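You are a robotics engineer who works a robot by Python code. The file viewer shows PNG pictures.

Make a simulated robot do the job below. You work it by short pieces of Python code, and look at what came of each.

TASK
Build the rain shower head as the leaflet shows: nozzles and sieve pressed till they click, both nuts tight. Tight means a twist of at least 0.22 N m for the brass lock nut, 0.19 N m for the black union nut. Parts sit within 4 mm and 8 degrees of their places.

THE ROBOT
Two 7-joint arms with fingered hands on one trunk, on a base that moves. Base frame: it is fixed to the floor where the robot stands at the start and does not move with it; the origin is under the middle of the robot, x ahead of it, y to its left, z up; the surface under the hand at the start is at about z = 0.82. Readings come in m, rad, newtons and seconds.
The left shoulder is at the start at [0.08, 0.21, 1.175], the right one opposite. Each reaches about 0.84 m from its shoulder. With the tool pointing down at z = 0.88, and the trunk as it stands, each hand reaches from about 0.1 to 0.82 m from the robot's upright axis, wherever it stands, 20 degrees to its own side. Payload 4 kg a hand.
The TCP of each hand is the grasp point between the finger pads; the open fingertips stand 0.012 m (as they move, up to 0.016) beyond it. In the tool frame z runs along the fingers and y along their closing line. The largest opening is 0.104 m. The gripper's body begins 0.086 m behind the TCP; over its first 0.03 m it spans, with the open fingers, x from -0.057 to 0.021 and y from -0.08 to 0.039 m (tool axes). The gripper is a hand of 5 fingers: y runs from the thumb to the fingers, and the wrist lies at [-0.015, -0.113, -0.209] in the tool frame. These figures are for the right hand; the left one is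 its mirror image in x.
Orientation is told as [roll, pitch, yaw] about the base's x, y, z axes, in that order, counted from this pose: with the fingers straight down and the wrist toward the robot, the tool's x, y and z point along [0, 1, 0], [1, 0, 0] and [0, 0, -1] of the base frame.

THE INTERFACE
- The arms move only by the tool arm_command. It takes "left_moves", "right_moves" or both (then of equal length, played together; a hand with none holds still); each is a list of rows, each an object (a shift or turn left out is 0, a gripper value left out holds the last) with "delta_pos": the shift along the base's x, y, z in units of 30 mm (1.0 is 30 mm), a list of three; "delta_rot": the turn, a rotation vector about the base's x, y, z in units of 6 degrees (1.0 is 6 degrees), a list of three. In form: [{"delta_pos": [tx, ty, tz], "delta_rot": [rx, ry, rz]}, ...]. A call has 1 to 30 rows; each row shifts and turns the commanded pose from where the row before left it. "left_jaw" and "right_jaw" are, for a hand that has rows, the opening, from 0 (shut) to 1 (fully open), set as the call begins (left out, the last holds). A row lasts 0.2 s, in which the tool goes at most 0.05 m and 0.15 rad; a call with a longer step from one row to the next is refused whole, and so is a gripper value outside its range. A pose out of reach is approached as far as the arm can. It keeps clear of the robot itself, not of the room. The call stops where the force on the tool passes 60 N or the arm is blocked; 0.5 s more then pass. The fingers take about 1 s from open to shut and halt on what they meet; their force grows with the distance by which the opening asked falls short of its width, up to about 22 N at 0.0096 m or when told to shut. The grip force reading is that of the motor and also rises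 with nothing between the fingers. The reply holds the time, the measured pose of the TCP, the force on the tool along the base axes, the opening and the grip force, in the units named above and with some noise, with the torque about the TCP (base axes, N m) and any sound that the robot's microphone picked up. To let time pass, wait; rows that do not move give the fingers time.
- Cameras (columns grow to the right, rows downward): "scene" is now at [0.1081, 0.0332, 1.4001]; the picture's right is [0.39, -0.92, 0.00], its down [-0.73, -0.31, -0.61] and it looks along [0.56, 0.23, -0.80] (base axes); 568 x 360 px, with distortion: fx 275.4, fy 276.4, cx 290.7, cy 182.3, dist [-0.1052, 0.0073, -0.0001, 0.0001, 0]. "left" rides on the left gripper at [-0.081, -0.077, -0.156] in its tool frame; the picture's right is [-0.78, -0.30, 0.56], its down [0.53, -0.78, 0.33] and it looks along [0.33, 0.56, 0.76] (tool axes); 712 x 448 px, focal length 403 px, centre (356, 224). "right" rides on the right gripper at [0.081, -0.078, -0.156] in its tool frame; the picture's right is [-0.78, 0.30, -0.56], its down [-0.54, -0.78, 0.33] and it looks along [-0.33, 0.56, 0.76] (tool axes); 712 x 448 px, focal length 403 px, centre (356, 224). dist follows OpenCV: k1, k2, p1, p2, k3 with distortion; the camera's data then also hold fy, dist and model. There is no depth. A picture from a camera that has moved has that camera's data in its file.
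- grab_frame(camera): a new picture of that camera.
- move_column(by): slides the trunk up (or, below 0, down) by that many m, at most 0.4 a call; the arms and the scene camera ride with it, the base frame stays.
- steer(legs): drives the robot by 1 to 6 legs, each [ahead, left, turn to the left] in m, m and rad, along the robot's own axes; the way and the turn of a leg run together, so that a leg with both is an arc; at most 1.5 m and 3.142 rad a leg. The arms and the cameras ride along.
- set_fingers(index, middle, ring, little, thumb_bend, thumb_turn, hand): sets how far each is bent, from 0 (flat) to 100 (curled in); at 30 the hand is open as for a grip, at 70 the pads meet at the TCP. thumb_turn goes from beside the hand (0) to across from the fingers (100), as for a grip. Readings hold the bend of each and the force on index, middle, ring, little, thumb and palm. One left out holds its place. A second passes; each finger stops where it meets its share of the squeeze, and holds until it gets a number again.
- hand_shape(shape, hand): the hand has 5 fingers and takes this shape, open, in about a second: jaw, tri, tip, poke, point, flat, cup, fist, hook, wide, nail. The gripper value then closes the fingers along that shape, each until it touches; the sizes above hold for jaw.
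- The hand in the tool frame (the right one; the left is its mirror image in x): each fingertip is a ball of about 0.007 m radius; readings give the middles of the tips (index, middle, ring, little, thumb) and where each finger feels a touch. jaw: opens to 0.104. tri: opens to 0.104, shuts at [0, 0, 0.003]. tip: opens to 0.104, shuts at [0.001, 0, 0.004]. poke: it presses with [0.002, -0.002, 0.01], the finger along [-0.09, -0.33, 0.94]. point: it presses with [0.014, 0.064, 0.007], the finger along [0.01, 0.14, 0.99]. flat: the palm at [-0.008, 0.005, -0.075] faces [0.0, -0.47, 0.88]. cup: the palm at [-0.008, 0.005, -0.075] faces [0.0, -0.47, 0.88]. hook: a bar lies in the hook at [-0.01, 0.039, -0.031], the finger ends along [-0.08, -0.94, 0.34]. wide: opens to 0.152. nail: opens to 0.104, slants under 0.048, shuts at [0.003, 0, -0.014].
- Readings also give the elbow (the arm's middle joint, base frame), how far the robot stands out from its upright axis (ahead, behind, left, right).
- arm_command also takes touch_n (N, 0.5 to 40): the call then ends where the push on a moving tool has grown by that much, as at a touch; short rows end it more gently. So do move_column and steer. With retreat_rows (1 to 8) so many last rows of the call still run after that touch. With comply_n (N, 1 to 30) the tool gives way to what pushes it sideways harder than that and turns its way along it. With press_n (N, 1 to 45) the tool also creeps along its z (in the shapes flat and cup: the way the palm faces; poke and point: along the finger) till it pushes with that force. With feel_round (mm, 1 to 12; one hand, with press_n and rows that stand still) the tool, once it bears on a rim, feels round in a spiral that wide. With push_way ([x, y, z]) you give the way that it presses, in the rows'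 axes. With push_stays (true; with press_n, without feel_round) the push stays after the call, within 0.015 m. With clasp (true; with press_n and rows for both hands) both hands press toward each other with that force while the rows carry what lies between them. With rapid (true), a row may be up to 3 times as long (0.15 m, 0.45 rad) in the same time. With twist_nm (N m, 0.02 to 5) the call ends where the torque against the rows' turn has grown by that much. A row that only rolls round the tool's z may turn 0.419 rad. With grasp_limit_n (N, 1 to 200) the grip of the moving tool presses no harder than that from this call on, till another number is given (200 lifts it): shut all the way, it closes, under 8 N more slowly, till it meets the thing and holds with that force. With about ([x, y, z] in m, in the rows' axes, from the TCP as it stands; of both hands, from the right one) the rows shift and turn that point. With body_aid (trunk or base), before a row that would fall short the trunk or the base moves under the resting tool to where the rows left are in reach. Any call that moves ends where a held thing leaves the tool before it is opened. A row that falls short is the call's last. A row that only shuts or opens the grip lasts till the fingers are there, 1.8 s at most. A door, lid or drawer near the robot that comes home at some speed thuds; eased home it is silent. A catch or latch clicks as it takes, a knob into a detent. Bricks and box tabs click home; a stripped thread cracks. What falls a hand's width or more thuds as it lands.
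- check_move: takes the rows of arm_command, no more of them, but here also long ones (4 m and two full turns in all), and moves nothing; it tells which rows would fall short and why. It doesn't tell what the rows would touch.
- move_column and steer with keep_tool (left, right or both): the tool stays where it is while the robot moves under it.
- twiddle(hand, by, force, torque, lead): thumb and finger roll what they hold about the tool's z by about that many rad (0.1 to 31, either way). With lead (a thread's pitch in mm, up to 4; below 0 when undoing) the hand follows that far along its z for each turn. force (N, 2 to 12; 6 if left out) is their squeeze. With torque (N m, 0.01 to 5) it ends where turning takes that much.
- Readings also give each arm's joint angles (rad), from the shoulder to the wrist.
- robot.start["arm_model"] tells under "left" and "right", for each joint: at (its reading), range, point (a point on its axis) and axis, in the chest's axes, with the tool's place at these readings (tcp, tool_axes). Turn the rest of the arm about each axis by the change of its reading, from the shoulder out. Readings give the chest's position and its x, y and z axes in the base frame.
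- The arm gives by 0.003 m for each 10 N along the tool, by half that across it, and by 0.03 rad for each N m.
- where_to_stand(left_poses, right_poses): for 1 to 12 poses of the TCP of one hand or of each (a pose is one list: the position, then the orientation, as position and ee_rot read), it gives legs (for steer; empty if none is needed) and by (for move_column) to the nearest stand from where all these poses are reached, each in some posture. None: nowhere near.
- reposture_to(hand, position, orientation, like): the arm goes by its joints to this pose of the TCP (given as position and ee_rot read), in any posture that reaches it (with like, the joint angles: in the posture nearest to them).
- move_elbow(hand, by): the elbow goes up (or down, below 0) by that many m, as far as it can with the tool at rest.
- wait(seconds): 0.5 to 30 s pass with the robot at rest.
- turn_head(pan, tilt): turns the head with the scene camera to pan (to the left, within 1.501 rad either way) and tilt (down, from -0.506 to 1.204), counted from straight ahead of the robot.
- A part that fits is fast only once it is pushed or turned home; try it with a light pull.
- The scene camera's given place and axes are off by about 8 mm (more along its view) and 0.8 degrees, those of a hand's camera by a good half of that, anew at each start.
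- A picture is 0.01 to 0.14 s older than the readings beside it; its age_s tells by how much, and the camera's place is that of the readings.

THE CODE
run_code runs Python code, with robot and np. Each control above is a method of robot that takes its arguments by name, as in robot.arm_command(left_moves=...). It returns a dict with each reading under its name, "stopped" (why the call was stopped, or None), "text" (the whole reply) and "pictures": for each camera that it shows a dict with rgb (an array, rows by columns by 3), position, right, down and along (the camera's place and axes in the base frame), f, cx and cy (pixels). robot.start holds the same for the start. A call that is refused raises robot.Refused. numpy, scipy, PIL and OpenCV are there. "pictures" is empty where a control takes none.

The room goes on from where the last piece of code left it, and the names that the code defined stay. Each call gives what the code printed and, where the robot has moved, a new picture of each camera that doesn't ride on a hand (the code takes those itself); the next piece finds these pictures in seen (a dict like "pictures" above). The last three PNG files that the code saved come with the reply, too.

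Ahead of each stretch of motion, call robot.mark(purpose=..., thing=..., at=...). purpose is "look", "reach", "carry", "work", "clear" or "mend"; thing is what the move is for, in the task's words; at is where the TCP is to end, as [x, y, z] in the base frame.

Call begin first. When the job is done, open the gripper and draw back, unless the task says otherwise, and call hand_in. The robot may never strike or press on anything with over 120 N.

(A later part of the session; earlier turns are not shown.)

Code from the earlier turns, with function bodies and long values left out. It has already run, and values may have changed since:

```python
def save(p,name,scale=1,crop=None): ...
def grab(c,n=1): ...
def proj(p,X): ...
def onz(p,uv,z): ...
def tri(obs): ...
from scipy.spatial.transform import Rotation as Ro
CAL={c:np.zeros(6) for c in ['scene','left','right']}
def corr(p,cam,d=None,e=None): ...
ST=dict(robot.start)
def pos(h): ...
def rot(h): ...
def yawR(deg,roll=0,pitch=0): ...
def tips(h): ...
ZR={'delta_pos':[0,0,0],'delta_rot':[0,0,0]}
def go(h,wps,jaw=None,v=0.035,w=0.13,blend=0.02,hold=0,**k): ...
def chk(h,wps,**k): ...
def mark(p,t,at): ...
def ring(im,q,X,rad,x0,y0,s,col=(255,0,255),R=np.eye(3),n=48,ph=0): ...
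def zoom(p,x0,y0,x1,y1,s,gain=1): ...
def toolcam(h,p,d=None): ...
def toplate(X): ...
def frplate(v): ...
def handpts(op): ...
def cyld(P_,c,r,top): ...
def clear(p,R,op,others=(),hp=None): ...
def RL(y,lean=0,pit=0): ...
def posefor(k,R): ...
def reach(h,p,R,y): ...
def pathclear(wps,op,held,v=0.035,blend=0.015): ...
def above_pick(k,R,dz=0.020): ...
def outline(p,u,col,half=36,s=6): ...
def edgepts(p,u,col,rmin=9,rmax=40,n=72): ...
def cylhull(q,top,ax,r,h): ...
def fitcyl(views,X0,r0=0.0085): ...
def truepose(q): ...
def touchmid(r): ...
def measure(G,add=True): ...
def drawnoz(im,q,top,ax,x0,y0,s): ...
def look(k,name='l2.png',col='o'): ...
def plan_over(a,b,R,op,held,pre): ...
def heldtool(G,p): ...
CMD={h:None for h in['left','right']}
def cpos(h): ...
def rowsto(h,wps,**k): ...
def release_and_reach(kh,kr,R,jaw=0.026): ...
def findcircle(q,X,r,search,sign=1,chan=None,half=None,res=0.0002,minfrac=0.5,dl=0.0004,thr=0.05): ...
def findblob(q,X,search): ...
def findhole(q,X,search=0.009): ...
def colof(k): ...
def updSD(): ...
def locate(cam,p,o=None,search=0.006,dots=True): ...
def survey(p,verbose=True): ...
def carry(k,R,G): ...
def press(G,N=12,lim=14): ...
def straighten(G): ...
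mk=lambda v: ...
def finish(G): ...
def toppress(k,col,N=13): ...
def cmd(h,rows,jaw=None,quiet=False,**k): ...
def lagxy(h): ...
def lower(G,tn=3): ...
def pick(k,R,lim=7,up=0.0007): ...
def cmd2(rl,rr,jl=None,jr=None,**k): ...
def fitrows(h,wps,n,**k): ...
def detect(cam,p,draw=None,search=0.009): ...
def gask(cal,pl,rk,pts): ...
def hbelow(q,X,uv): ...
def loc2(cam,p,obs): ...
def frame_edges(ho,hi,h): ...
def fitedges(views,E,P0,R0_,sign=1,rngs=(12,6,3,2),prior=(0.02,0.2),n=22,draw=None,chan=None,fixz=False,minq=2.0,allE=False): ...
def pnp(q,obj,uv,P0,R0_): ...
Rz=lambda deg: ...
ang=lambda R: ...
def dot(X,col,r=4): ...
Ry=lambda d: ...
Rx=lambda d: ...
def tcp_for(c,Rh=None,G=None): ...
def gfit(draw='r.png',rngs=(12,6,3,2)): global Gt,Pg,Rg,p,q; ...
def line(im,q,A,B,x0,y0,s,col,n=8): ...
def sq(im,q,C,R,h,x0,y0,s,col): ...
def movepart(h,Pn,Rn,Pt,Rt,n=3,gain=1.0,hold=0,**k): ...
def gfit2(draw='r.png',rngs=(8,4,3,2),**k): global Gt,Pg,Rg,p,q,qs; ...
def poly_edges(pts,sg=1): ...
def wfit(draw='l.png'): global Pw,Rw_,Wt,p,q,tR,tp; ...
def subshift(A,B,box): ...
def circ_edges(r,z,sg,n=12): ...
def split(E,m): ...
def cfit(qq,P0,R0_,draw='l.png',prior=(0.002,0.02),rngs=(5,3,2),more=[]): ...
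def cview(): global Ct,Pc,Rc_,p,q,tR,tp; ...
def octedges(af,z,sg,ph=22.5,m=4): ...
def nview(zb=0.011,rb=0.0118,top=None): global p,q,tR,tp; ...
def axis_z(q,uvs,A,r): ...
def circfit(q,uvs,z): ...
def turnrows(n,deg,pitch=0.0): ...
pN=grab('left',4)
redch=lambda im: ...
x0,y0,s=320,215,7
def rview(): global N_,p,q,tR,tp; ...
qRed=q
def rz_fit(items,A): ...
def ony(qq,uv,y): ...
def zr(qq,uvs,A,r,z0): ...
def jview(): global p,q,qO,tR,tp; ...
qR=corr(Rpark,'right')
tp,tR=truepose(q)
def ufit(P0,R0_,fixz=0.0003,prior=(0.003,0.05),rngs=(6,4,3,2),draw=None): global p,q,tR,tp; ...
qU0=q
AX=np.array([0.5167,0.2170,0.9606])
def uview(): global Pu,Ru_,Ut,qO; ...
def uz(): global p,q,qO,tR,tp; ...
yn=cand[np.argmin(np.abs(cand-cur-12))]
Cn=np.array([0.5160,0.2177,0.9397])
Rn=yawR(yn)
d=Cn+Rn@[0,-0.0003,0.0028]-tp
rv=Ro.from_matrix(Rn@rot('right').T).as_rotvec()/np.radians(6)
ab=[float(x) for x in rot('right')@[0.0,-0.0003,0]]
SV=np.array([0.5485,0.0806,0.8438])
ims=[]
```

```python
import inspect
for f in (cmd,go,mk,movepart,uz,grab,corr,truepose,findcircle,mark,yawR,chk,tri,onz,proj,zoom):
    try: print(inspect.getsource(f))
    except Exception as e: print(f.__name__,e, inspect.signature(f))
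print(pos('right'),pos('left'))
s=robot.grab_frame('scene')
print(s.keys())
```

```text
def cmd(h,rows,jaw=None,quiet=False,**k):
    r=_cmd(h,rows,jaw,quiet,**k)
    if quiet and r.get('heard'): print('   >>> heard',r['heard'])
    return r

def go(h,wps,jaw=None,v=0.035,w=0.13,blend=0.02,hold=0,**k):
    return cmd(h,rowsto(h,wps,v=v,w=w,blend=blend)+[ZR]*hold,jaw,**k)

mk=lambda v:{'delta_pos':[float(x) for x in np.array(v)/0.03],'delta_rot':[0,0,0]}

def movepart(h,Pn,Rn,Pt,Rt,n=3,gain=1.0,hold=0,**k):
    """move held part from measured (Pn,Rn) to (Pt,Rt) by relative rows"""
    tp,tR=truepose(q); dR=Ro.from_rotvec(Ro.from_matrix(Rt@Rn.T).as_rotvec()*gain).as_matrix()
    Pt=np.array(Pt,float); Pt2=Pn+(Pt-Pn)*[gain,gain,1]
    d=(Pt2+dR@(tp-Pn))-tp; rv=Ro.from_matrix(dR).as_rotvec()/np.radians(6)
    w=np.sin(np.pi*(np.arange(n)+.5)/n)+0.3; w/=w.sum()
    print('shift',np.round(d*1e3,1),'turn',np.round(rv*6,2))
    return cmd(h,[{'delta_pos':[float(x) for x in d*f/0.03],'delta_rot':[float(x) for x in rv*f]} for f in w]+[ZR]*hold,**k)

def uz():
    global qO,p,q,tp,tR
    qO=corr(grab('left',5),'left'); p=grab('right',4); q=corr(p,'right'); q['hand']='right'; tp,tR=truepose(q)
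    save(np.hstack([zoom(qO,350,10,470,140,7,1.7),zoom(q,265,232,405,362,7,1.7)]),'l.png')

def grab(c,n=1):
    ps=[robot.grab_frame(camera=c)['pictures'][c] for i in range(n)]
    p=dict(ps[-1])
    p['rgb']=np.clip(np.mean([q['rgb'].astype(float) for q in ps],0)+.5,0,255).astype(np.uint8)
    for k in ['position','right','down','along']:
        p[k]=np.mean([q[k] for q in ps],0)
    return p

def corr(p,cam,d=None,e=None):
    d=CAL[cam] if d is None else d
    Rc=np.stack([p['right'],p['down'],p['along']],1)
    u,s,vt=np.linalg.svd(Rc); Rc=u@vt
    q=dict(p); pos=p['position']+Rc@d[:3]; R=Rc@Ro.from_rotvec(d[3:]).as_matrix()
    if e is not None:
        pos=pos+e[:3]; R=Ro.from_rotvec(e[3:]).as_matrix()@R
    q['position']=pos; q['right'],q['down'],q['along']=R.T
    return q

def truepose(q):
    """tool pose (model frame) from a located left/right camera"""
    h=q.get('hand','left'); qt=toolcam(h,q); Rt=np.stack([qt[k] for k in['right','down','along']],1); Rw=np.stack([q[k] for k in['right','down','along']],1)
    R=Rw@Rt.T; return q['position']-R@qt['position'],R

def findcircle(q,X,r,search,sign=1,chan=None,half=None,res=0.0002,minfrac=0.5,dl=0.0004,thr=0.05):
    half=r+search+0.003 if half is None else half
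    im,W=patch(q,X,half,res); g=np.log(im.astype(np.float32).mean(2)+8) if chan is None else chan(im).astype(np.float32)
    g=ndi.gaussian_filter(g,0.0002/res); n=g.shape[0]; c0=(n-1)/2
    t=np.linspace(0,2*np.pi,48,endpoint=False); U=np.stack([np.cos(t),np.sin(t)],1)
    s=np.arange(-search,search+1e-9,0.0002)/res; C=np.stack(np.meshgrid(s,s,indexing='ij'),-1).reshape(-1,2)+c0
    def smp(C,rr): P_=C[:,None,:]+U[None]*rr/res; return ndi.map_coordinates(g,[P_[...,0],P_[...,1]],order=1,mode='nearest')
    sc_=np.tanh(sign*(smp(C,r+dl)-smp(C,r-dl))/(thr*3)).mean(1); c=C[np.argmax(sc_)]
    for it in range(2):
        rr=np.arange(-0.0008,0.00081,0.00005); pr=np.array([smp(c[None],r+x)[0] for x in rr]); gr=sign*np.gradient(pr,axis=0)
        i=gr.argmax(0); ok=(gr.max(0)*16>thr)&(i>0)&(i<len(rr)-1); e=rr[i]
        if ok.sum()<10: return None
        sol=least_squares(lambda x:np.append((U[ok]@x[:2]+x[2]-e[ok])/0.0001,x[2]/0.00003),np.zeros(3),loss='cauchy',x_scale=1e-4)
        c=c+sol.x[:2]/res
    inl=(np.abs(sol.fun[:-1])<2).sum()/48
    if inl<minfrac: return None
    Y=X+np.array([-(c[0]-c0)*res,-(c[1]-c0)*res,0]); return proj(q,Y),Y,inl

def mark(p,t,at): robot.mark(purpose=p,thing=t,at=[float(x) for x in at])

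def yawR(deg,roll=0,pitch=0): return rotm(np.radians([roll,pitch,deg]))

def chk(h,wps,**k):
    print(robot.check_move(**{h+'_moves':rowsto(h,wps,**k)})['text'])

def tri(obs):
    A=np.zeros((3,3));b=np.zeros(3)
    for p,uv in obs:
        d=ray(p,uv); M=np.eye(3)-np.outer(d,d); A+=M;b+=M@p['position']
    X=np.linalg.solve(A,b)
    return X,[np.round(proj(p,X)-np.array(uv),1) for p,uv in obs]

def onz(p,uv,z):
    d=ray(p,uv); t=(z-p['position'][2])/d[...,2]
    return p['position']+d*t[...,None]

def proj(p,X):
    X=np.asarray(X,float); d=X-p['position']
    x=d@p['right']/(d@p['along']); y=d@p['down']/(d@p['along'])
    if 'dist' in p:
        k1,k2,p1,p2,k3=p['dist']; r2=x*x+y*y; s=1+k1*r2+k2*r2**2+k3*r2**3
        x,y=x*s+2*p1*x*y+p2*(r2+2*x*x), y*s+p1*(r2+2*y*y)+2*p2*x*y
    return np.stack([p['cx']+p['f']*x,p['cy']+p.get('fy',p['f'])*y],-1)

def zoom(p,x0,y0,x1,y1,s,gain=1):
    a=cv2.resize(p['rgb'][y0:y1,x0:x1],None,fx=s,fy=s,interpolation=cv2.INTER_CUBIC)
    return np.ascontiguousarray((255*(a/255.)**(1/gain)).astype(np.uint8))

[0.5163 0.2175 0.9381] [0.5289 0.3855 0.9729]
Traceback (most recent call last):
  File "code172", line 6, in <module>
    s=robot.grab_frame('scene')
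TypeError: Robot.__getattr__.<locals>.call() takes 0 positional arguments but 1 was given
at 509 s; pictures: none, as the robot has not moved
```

```python
sc=grab('scene',4); save(sc,'s.png',2)
pr=grab('right',4); save(pr,'r.png',1.5)
pl=grab('left',4); save(pl,'l.png',1.5)
print(list(CAL.keys()))
print(rot('right'), tips('right'))
print(ST['right'] if 'right' in ST else ST.keys())
```

```text
['scene', 'left', 'right']
[[-0.5463  0.8376  0.0039]
 [ 0.8376  0.5463  0.0013]
 [-0.001   0.004  -1.    ]] [[0.5335 0.2286 0.9342]
 [0.5177 0.208  0.9961]
 [0.5263 0.1928 1.0047]
 [0.5307 0.1835 1.0092]
 [0.4985 0.2046 0.935 ]]
dict_keys(['stopped', 'text', 'clock', 'left_position', 'left_ee_rot', 'left_wrist_force', 'left_torque', 'left_grip_width', 'left_gripper_force', 'left_shape', 'left_bend', 'left_finger forces', 'left_fingertips', 'left_joint angles', 'left_elbow', 'right_position', 'right_ee_rot', 'right_wrist_force', 'right_torque', 'right_grip_width', 'right_gripper_force', 'right_shape', 'right_bend', 'right_finger forces', 'right_fingertips', 'right_joint angles', 'right_elbow', 'trunk travel left (down, up)', 'robot x, y, heading', 'stands out', 'chest position', 'chest axes', 'head pan, tilt', 'pictures', 'arm_model', "left joints allow a turn about the tool's z of", 'left_touch', 'stopped in row 16 (left hand)', 'left_mean force', 'right_mean force', 'stopped in row 8 (left hand)', 'stopped in row 10 (left hand)', 'heard', 'stopped in row 6 (left hand)', 'stopped in row 7 (left hand)', 'stopped in row 5 (left hand)', 'stopped in row 9 (left hand)', 'stopped in row 3 (left hand)', 'stopped in row 4 (left hand)', "right joints allow a turn about the tool's z of", 'right_touch', 'stopped in row 13 (right hand)', 'stopped in row 5 (right hand)', 'stopped in row 4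 (right hand)', 'stopped in row 14 (left hand)', 'fingers rolled', 'strokes', 'stopped in row 11 (left hand)', 'stopped in row 10 (right hand)', 'stopped in row 17 (right hand)', 'stopped in row 9 (right hand)'])
at 509 s; pictures: s.png, r.png, l.png
```

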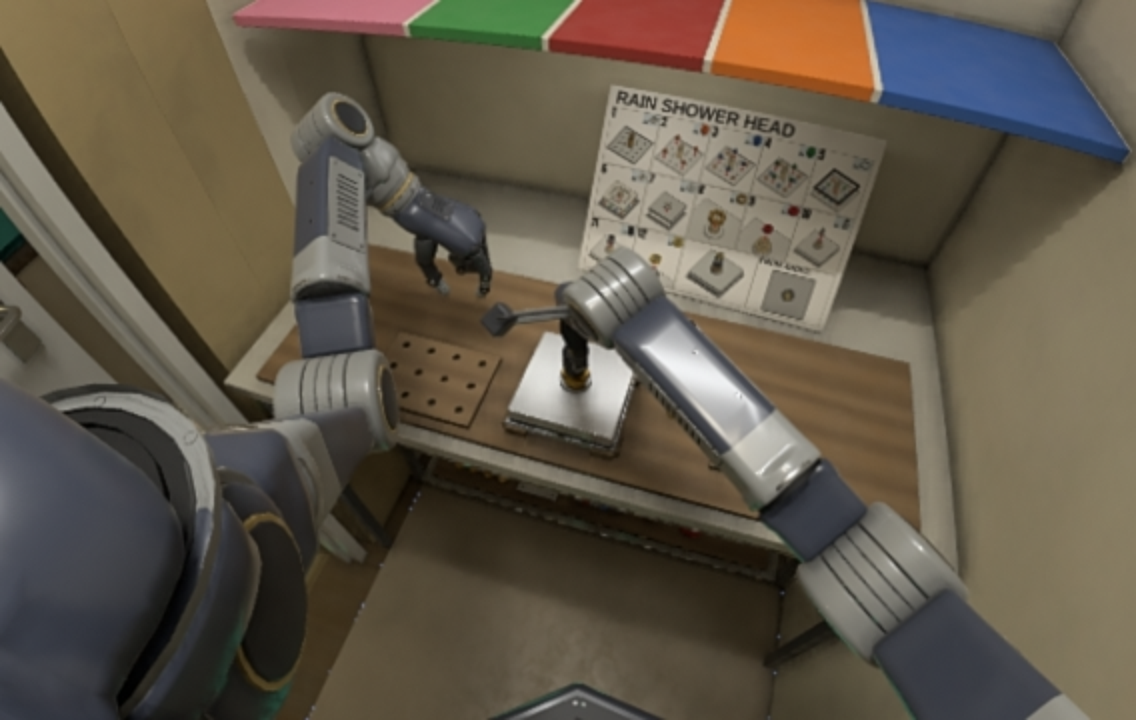

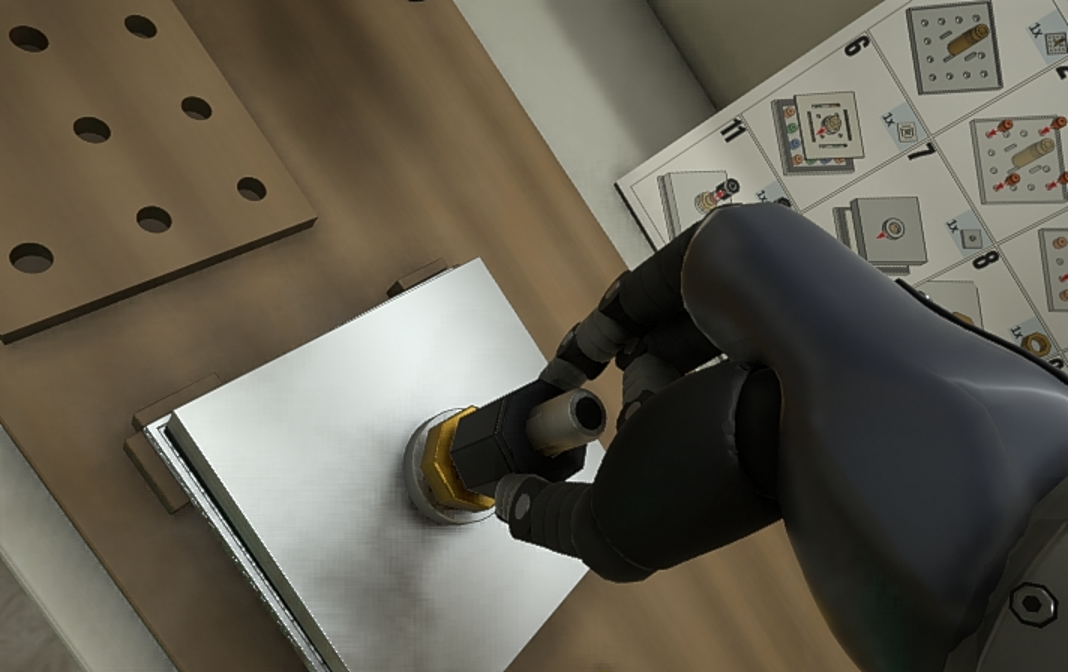

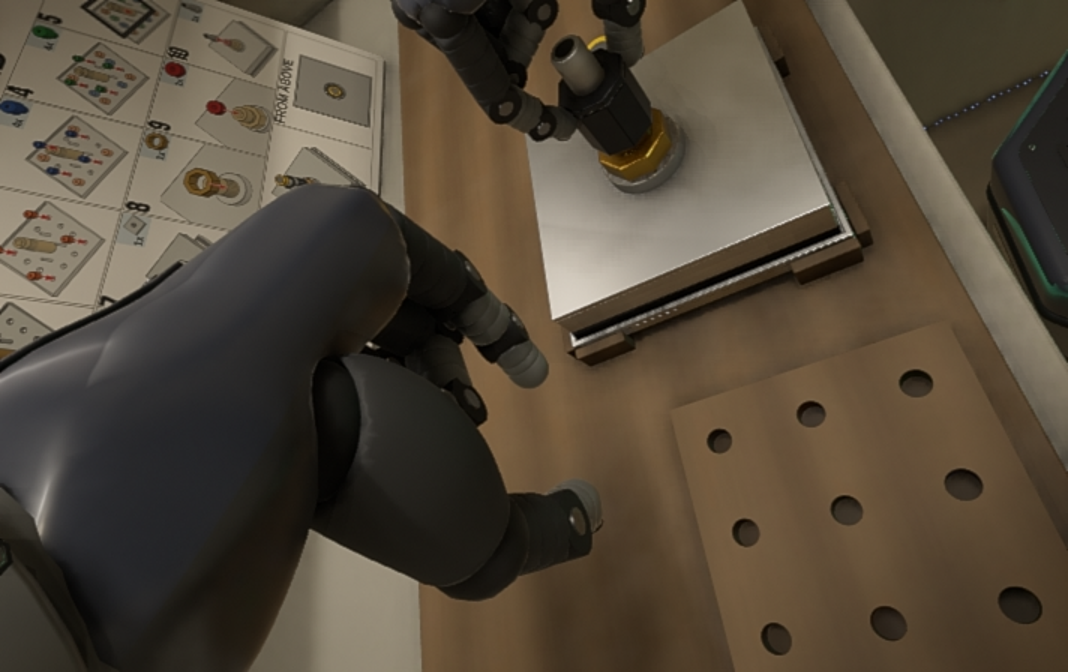

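```python
P0=pos('right'); R0=rot('right')
wps=[(np.array([P0[0],P0[1],0.990]),R0),(np.array([0.540,0.125,0.985]),yawR(24)),(np.array([SV[0],SV[1],0.925]),yawR(20)),(np.array([SV[0],SV[1],0.880]),yawR(20))]
chk('right',wps)
print(cpos('right'), CMD['right'] if isinstance(CMD,dict) else CMD)
```

```text
every row is in reach
right fingertips at the last pose, as now bent (base frame): [[0.567, 0.087, 0.876], [0.548, 0.071, 0.938], [0.551, 0.055, 0.946], [0.554, 0.043, 0.951], [0.527, 0.072, 0.877]]
[0.5163 0.2175 0.9381] [0.5163 0.2175 0.9381]
at 509 s; pictures: scene
```

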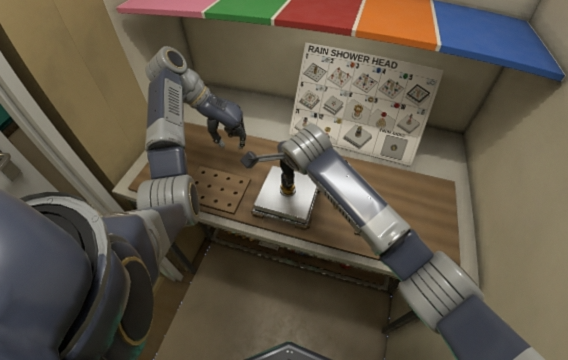

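```python
print(ST['right_grip_width'])
mark('clear','union nut',[P0[0],P0[1],0.985])
r=cmd('right',[ZR]*3,jaw=0.044,quiet=True)
print(r['right_grip_width'],r['right_wrist_force'],r['right_finger forces'])
if max(r['right_finger forces'][:5])<0.5:
    mark('reach','sieve',[SV[0],SV[1],0.875])
    wps=[(np.array([P0[0],P0[1],0.992]),R0),(np.array([0.540,0.125,0.988]),yawR(24)),(np.array([SV[0],SV[1],0.925]),yawR(20)),(np.array([SV[0],SV[1],0.875]),yawR(20))]
    r=go('right',wps,v=0.025,blend=0.015)
p=grab('right',4); q=corr(p,'right'); q['hand']='right'; tp,tR=truepose(q)
save(p,'r.png',1.5); print(proj(q,SV))
qO=corr(grab('left',5),'left'); save(zoom(qO,330,0,490,150,6,1.5),'l.png')
```

```text
0.0244
0.0423 [-0.1, 1.3, -0.3] [0.0, 0.0, 0.0, 0.0, 0.0, 0.0]
clock=513.3 | position=[0.5476, 0.0813, 0.8757] | ee_rot=[0.006, 0.0, 0.35] | wrist_force=[-0.1, 0.2, 0.6] | torque=[0.0, -0.02, 0.0] | grip_width=0.0423 | gripper_force=0.0 | finger forces=[0.1, 0.1, 0.1, 0.0, 0.0, 0.0]
   extra: {"right joints allow a turn about the tool's z of": [1.571, -1.571]}
[331.1807 303.4612]
at 513 s; pictures: scene, r.png, l.png
```

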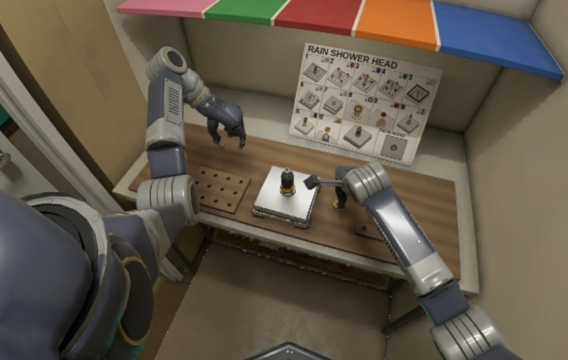

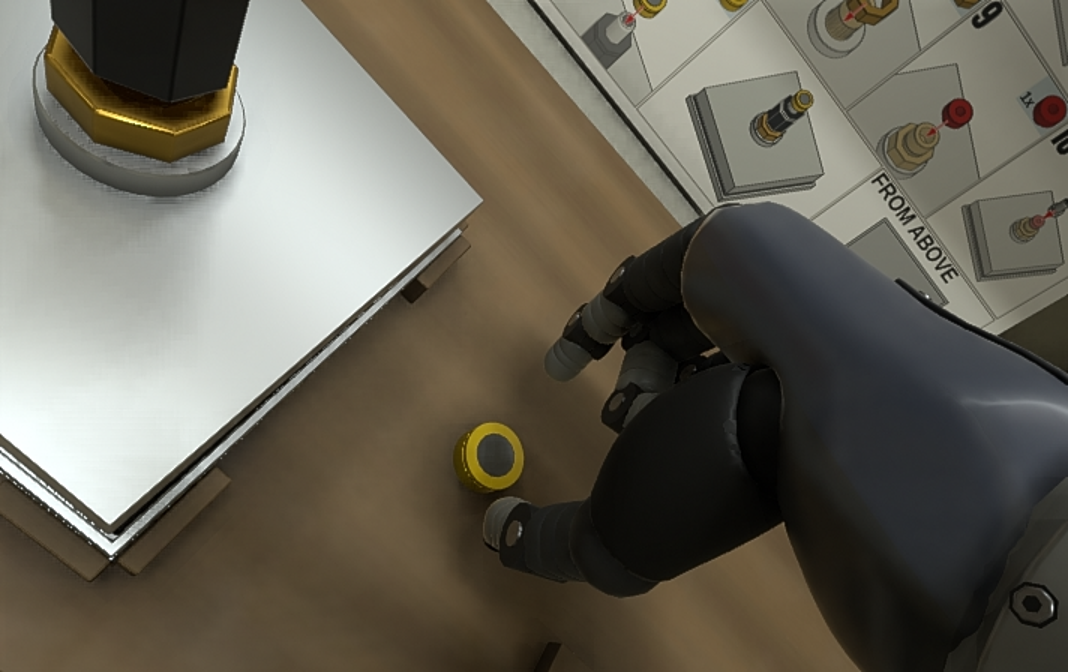

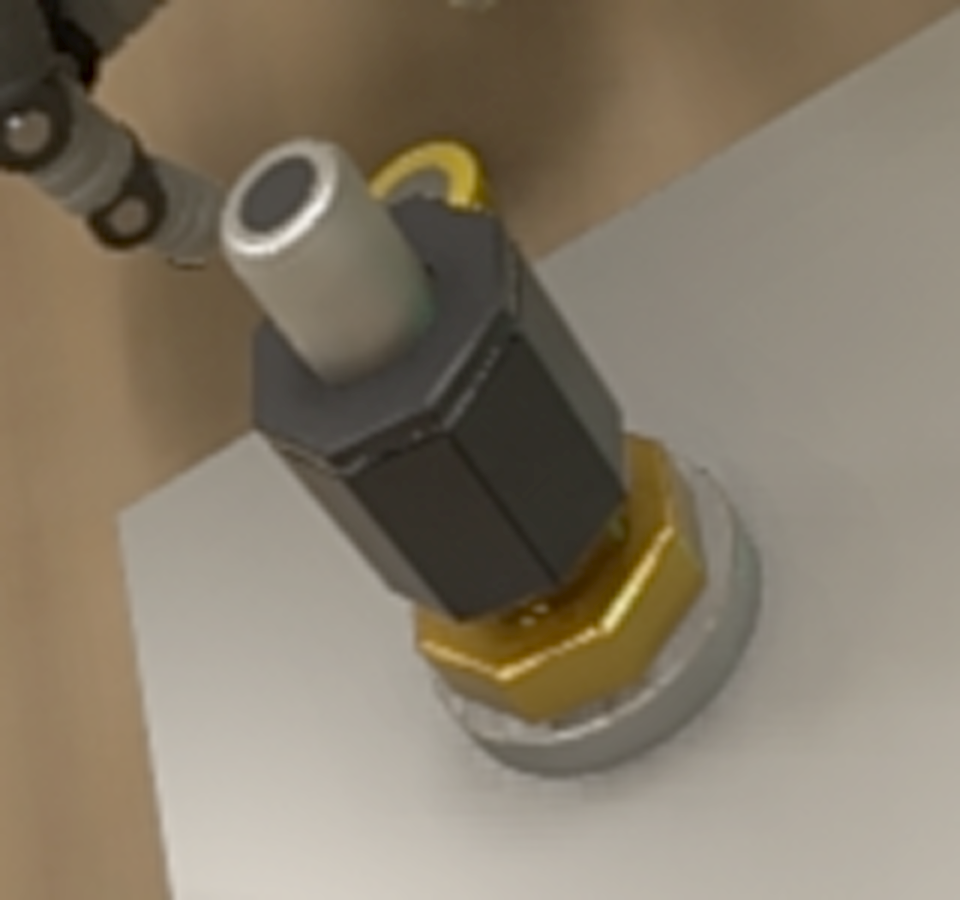

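```python
p=grab('right',8); q=corr(p,'right'); q['hand']='right'; tp,tR=truepose(q)
yel=lambda im:(im[...,0].astype(float)+im[...,1]-2*im[...,2].astype(float))/200.
for rr in (0.007,0.0075,0.008):
    print(rr,findcircle(q,SV,rr,0.003,sign=1,chan=yel,minfrac=0.2))
for rr in (0.0115,0.012,0.0125,0.013):
    print(rr,findcircle(q,SV,rr,0.003,sign=-1,minfrac=0.2))
im=zoom(q,290,270,370,350,11,1.5)
save(im,'a.png')
save(zoom(q,370,0,560,140,5,1.3),'b.png')
print(tp,tR)
```

```text
0.007 (array([330.2   , 302.8957]), array([0.5483, 0.0812, 0.8438]), np.float64(0.4583333333333333))
0.0075 (array([330.1348, 302.8746]), array([0.5482, 0.0813, 0.8438]), np.float64(0.9791666666666666))
0.008 (array([330.1011, 302.8538]), array([0.5482, 0.0813, 0.8438]), np.float64(0.9583333333333334))
0.0115 (array([330.0521, 302.9909]), array([0.5482, 0.0812, 0.8438]), np.float64(1.0))
0.012 (array([330.0367, 303.0051]), array([0.5482, 0.0812, 0.8438]), np.float64(1.0))
0.0125 (array([328.6662, 303.4355]), array([0.5473, 0.0817, 0.8438]), np.float64(0.5625))
0.013 (array([329.127 , 305.1439]), array([0.5469, 0.0808, 0.8438]), np.float64(0.3958333333333333))
[0.5486 0.0821 0.8753] [[-0.3428  0.9394  0.0003]
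 [ 0.9394  0.3427  0.0026]
 [ 0.0024  0.0012 -1.    ]]
at 513 s; pictures: a.png, b.png
```

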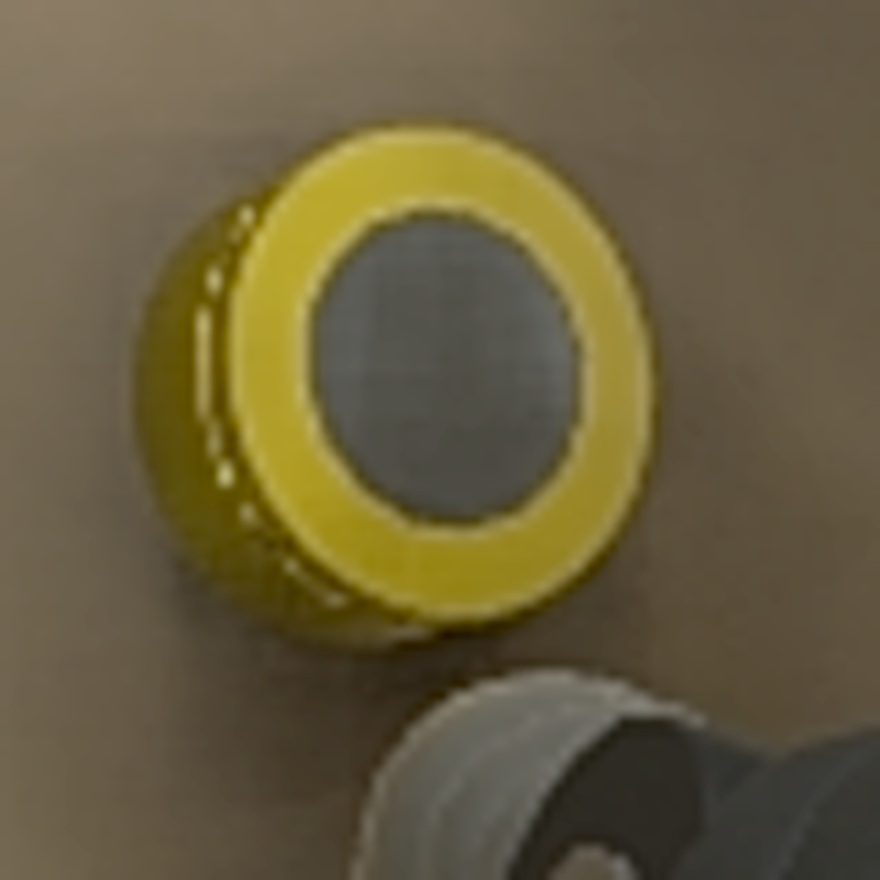

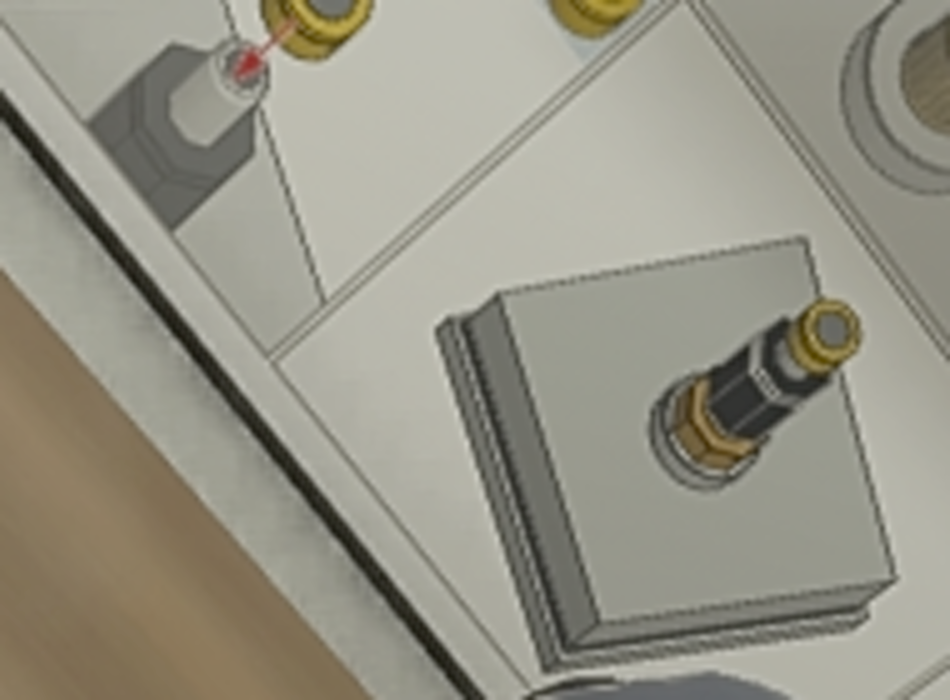

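```python
x0,y0,s=290,270,11
im=zoom(q,290,270,370,350,11,1.7)
S1=np.array([0.5482,0.0812,0.8438])
ring(im,q,S1,0.0118,x0,y0,s,(255,0,0))
ring(im,q,S1-[0,0,0.003],0.0118,x0,y0,s,(0,255,255))
ring(im,q,S1-[0,0,0.0098],0.0118,x0,y0,s,(0,255,0))
save(im,'a.png')
# second view from left
im=zoom(qO,380,10,430,50,16,1.5)
ring(im,qO,S1,0.0118,380,10,16,(255,0,0)); ring(im,qO,S1,0.0077,380,10,16,(255,0,0))
save(im,'b.png')
```

```text
at 513 s; pictures: a.png, b.png
```

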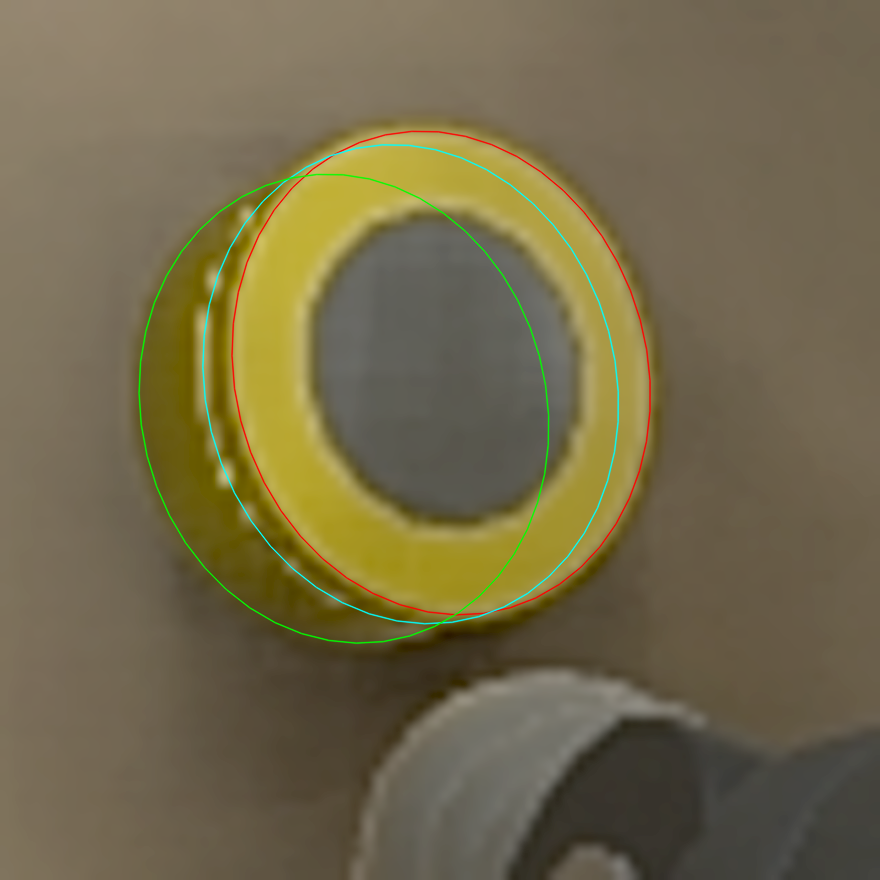

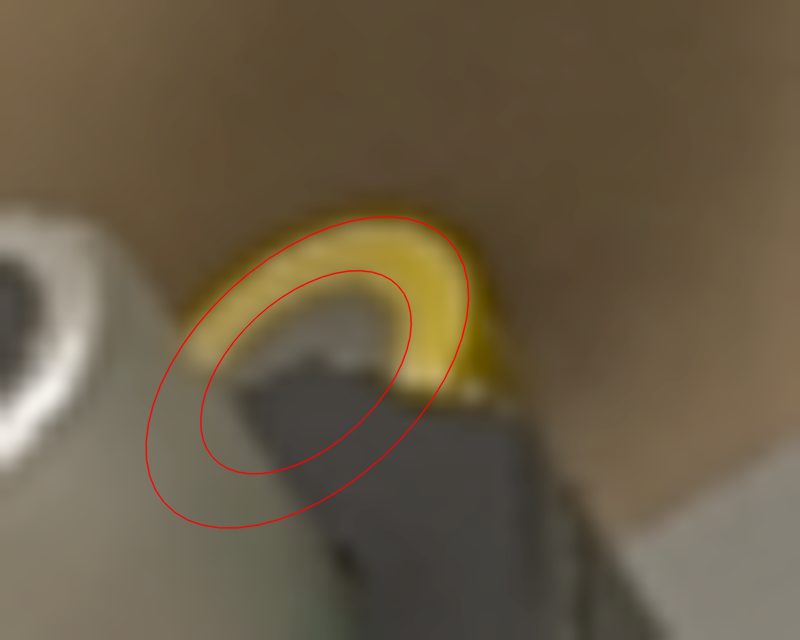

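```python
mark('reach','sieve',[0.5478,0.0812,0.8455])
d=np.array([0.5487,0.0820,0.8475])-tp+np.array([-0.0003,0.0005,0]); print(d)
w=np.array([0.2,0.3,0.28,0.15,0.07])
r=cmd('right',[mk(d*f) for f in w],jaw=0.037,touch_n=3.5)
p=grab('right',6); q=corr(p,'right'); q['hand']='right'; tp,tR=truepose(q); print(tp)
T=(tips('right')-pos('right'))@rot('right'); print(T[[0,4]])
res=findcircle(q,S1,0.0077,0.003,sign=1,chan=yel,minfrac=0.2); print(res)
print('sieve in tool',(res[1]-tp)@tR)
x0,y0,s=290,230,7
im=zoom(q,290,230,430,370,7,1.7); ring(im,q,S1,0.0118,x0,y0,s,(255,0,0)); save(im,'a.png')
```

```text
[-0.0002  0.0004 -0.0278]
clock=514.8 | position=[0.5483, 0.0784, 0.848] | ee_rot=[0.004, 0.0, 0.35] | wrist_force=[0.4, -0.4, -0.8] | torque=[-0.02, -0.01, -0.01] | grip_width=0.0365 | gripper_force=0.0 | finger forces=[0.0, 0.0, 0.0, 0.0, 0.0, 0.0]
   extra: {"right joints allow a turn about the tool's z of": [1.396, -1.571]}
[0.5473 0.0801 0.8462]
[[-0.0004  0.0264  0.0041]
 [-0.0005 -0.0263  0.0028]]
(array([356.4445, 290.1671]), array([0.5457, 0.0813, 0.8438]), np.float64(1.0))
sieve in tool [ 0.0017 -0.0011  0.0024]
at 515 s; pictures: scene, a.png
```

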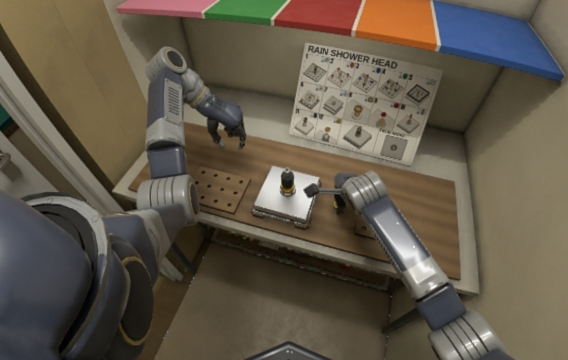

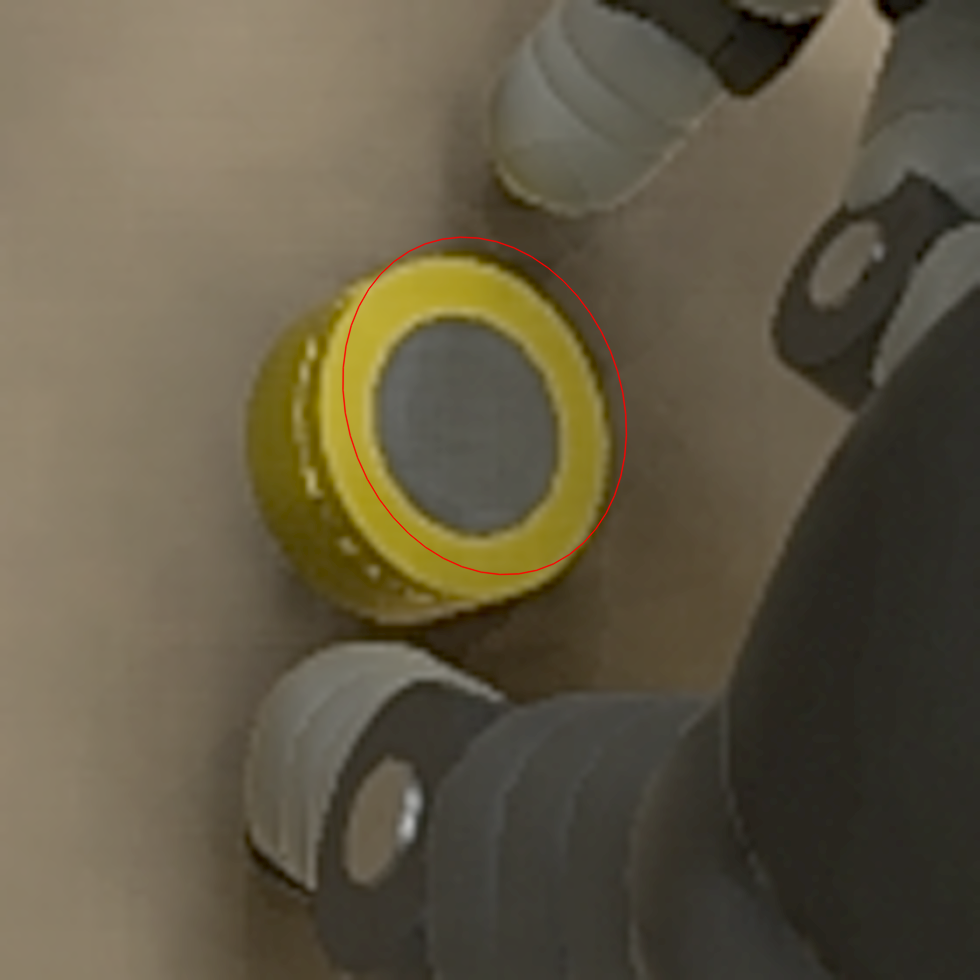

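```python
lat=tR[:,0]*0.0013
rows=[mk(lat*0.6+[0,0,-0.0008]),mk(lat*0.4+[0,0,-0.0012]),mk([0,0,-0.0012]),mk([0,0,-0.001])]
r=cmd('right',rows,touch_n=2.0)
p=grab('right',6); q=corr(p,'right'); q['hand']='right'; tp,tR=truepose(q); print(tp)
qt=toolcam('right',q)
res=findcircle(q,np.array([0.5465,0.0813,0.8438]),0.0077,0.003,sign=1,chan=yel,minfrac=0.2); print(res)
uv=res[0]
for zt in (0.001,0.002,0.003): print(zt,onz(qt,uv,zt))
im=zoom(q,290,230,430,370,7,1.7); save(im,'a.png')
```

```text
clock=515.9 | position=[0.5473, 0.081, 0.8442] | ee_rot=[0.006, 0.0, 0.35] | wrist_force=[-0.5, -0.9, 2.1] | torque=[-0.01, 0.0, -0.02] | grip_width=0.0368 | gripper_force=0.0 | finger forces=[1.2, 0.1, 0.0, 0.0, 0.5, 0.0]
   extra: {'right_touch': [[0.0028, 0.0271, 0.0115], None, None, None, [0.0044, -0.0306, 0.0124]], "right joints allow a turn about the tool's z of": [1.396, -1.571]}
[0.5468 0.0817 0.8437]
(array([363.8576, 289.4778]), array([0.5471, 0.081 , 0.8438]), np.float64(1.0))
0.001 [-0.0013  0.0006  0.001 ]
0.002 [-0.0018  0.0011  0.002 ]
0.003 [-0.0024  0.0017  0.003 ]
at 516 s; pictures: scene, a.png
```

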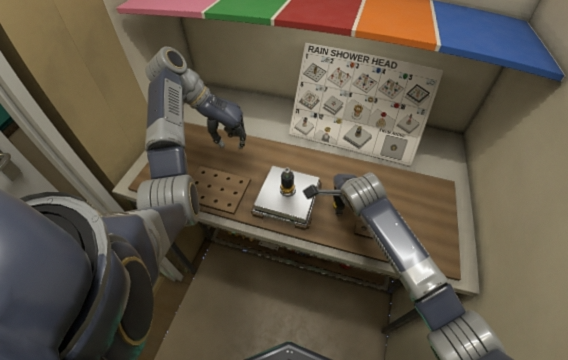

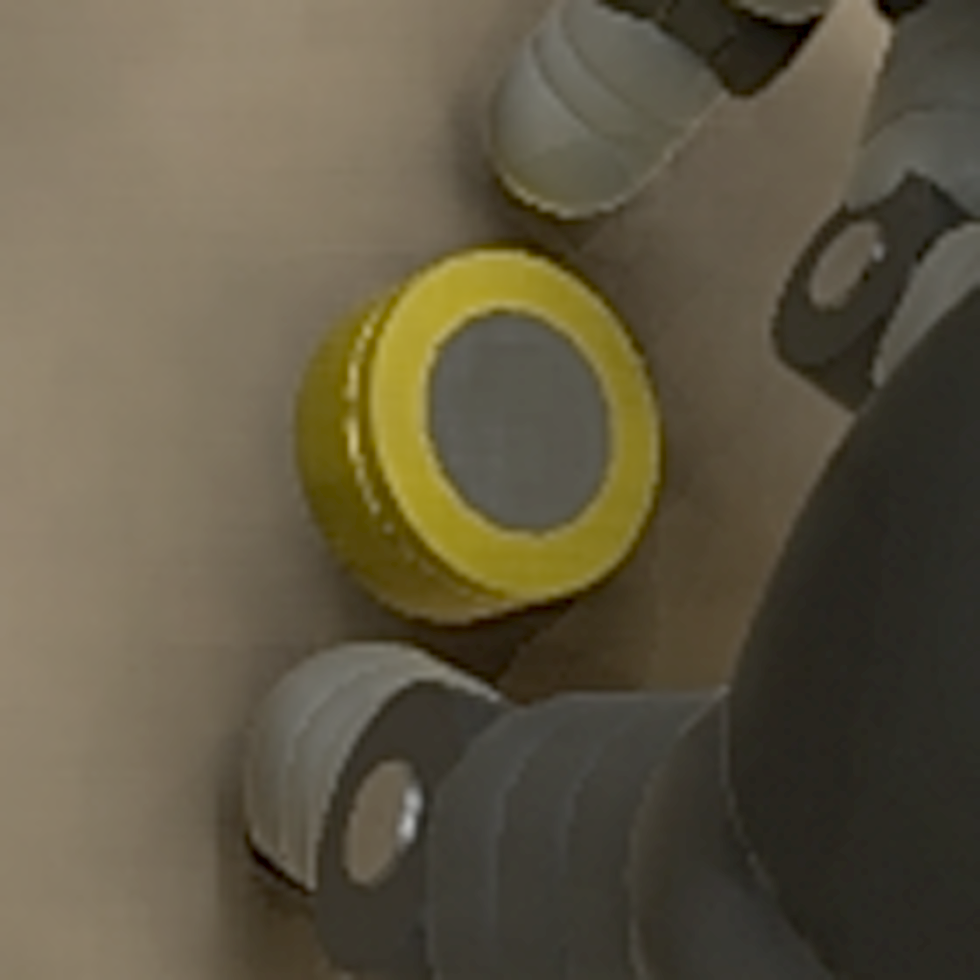

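```python
r=cmd('right',[mk([0,0,0.0003]),ZR,ZR,ZR],jaw=0.0,grasp_limit_n=9)
p=grab('right',6); q=corr(p,'right'); q['hand']='right'; tp,tR=truepose(q); print(tp)
qt=toolcam('right',q)
res=findcircle(q,np.array([0.5465,0.0813,0.8438]),0.0077,0.003,sign=1,chan=yel,minfrac=0.2); print(res)
uv=res[0]
for zt in (0.001,0.002,0.003): print(zt,onz(qt,uv,zt))
T=(tips('right')-pos('right'))@rot('right'); print(T[[0,4]])
im=zoom(q,290,230,430,370,7,1.7); save(im,'a.png')
```

```text
clock=517.2 | position=[0.5474, 0.0806, 0.8445] | ee_rot=[0.006, -0.002, 0.35] | wrist_force=[0.9, 0.5, 1.1] | torque=[0.06, -0.04, -0.03] | grip_width=0.0184 | gripper_force=8.7 | finger forces=[8.3, 0.0, 0.0, 0.0, 7.0, 0.1]
   extra: {'left_mean force': [0.03, -0.05, 0.03], 'right_mean force': [1.24, 0.86, 2.77], 'right_touch': [[0.0008, 0.0142, 0.0057], None, None, None, [0.0004, -0.0125, 0.0039]], "right joints allow a turn about the tool's z of": [1.396, -1.571]}
[0.5478 0.0808 0.8433]
(array([364.0814, 288.05  ]), array([0.5484, 0.0806, 0.8438]), np.float64(1.0))
0.001 [-0.0012  0.0013  0.001 ]
0.002 [-0.0017  0.0019  0.002 ]
0.003 [-0.0022  0.0024  0.003 ]
[[-0.0004  0.0167  0.0038]
 [-0.0005 -0.017   0.0035]]
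at 517 s; pictures: scene, a.png
```

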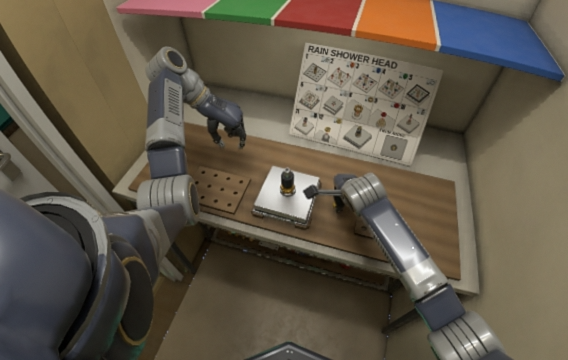

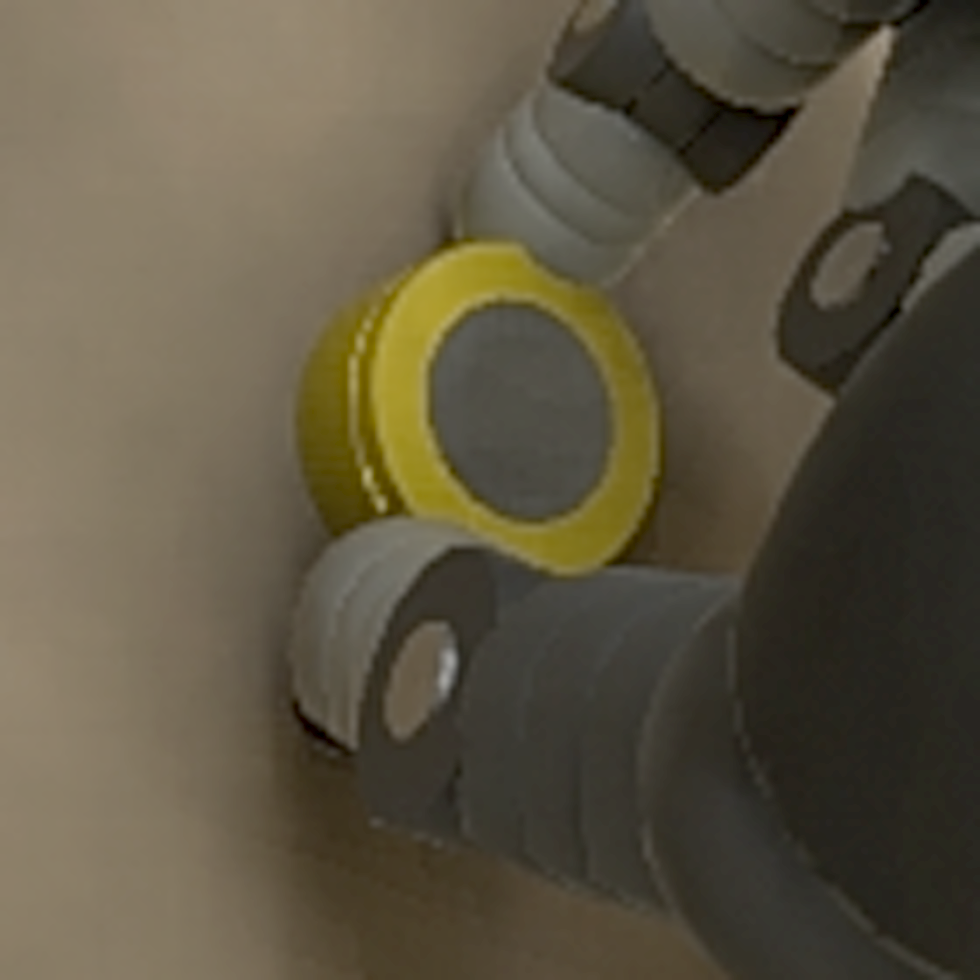

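```python
mark('carry','sieve',[AX[0],AX[1],0.965])
r=cmd('right',[mk([0,0,z]) for z in (0.003,0.006,0.010,0.012)])
p=grab('right',6); q=corr(p,'right'); q['hand']='right'; tp,tR=truepose(q); print(tp)
qt=toolcam('right',q)
res=findcircle(q,tp+tR@np.array([-0.0012,0.0013,0.001]),0.0077,0.003,sign=1,chan=yel,minfrac=0.2); print(res)
uv=res[0]
for zt in (0.001,0.002,0.003): print(zt,onz(qt,uv,zt))
im=zoom(q,290,230,430,370,7,1.7); 
Sn=tp+tR@onz(qt,uv,0.001)
ring(im,q,Sn,0.0118,290,230,7,(255,0,0)); ring(im,q,Sn-[0,0,0.01],0.0118,290,230,7,(0,255,0))
save(im,'a.png')
```

```text
clock=518.7 | position=[0.5452, 0.0809, 0.8751] | ee_rot=[0.006, 0.0, 0.35] | wrist_force=[0.1, 0.0, 0.4] | torque=[-0.04, 0.03, 0.0] | grip_width=0.018 | gripper_force=9.3 | finger forces=[8.8, 0.0, 0.0, 0.0, 8.7, 0.1]
   extra: {'right_touch': [[0.0001, 0.0124, 0.0019], None, None, None, [0.0004, -0.011, 0.0027]], "right joints allow a turn about the tool's z of": [1.571, -1.745]}
[0.5454 0.0819 0.8754]
(array([364.7922, 287.6572]), array([0.5476, 0.0811, 0.8743]), np.float64(0.9166666666666666))
0.001 [-0.0015  0.0017  0.001 ]
0.002 [-0.002   0.0023  0.002 ]
0.003 [-0.0025  0.0028  0.003 ]
at 519 s; pictures: scene, a.png
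```

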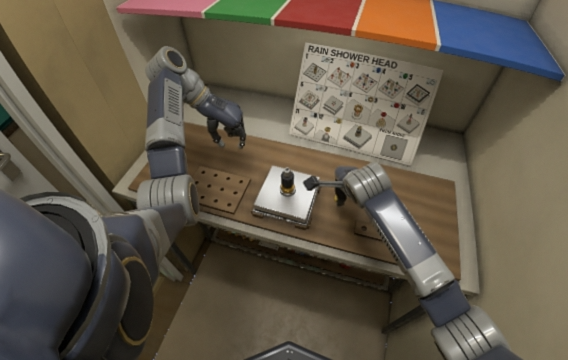

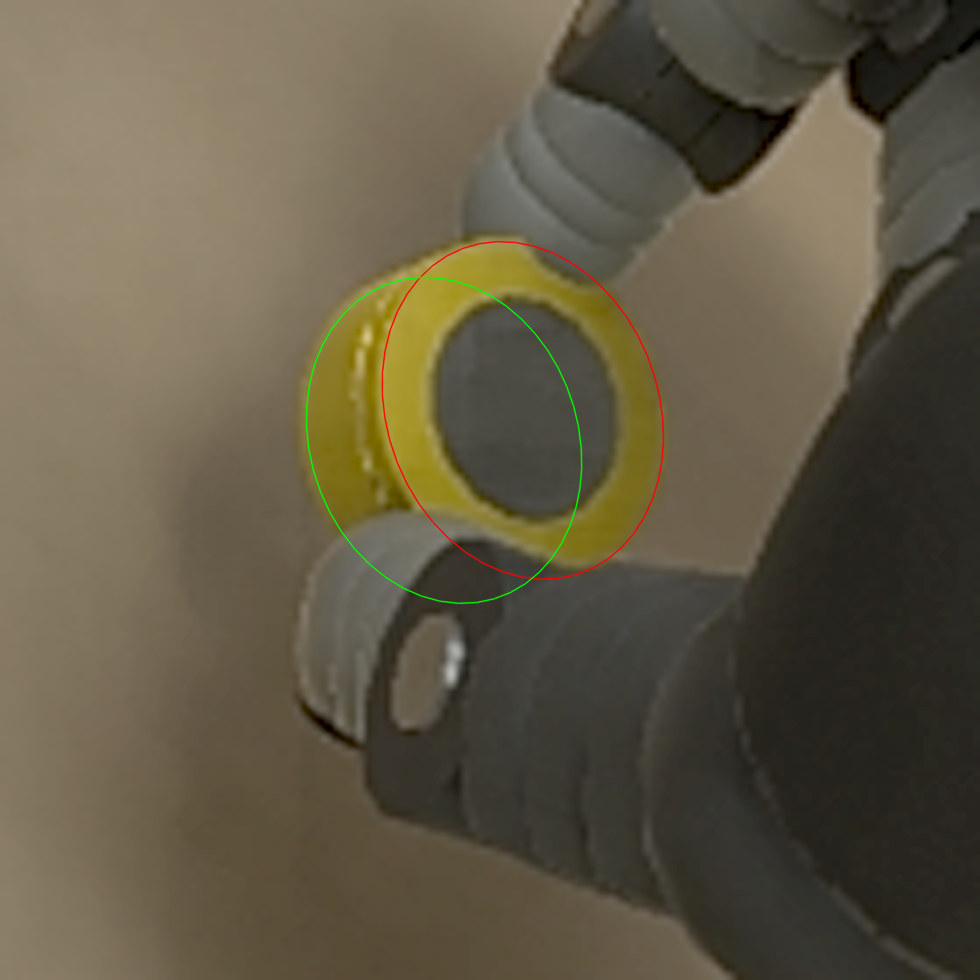

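```python
St=np.array([-0.0015,0.0017,0.001])
tg=np.array([AX[0],AX[1],0])-np.append((tR@St)[:2],0)+[0,0,0.9785]; print(tg)
mark('carry','sieve',tg-[0,0,0.015])
wps=[(np.array([0.541,0.100,0.965]),yawR(20)),(np.array([0.528,0.160,0.992]),yawR(20)),(np.array([tg[0],tg[1],0.990]),yawR(20)),(tg,yawR(20))]
r=go('right',wps,v=0.025,blend=0.015)
qO=corr(grab('left',6),'left'); p=grab('right',6); q=corr(p,'right'); q['hand']='right'; tp,tR=truepose(q); print(tp)
save(np.hstack([zoom(qO,320,0,450,130,7,1.5),zoom(q,290,230,420,360,7,1.7)]),'l.png')
```

```text
[0.5146 0.2178 0.9785]
clock=521.2 | position=[0.5159, 0.2197, 0.9769] | ee_rot=[-0.005, 0.0, 0.349] | wrist_force=[-0.6, 0.4, -0.3] | torque=[0.0, 0.02, -0.02] | grip_width=0.018 | gripper_force=8.8 | finger forces=[8.7, 0.1, 0.1, 0.1, 8.6, 0.0]
   extra: {'right_touch': [[-0.0003, 0.0134, 0.003], None, None, None, [0.0001, -0.0113, 0.0033]], "right joints allow a turn about the tool's z of": [1.047, -1.571]}
[0.5145 0.2197 0.9764]
at 521 s; pictures: scene, l.png
```

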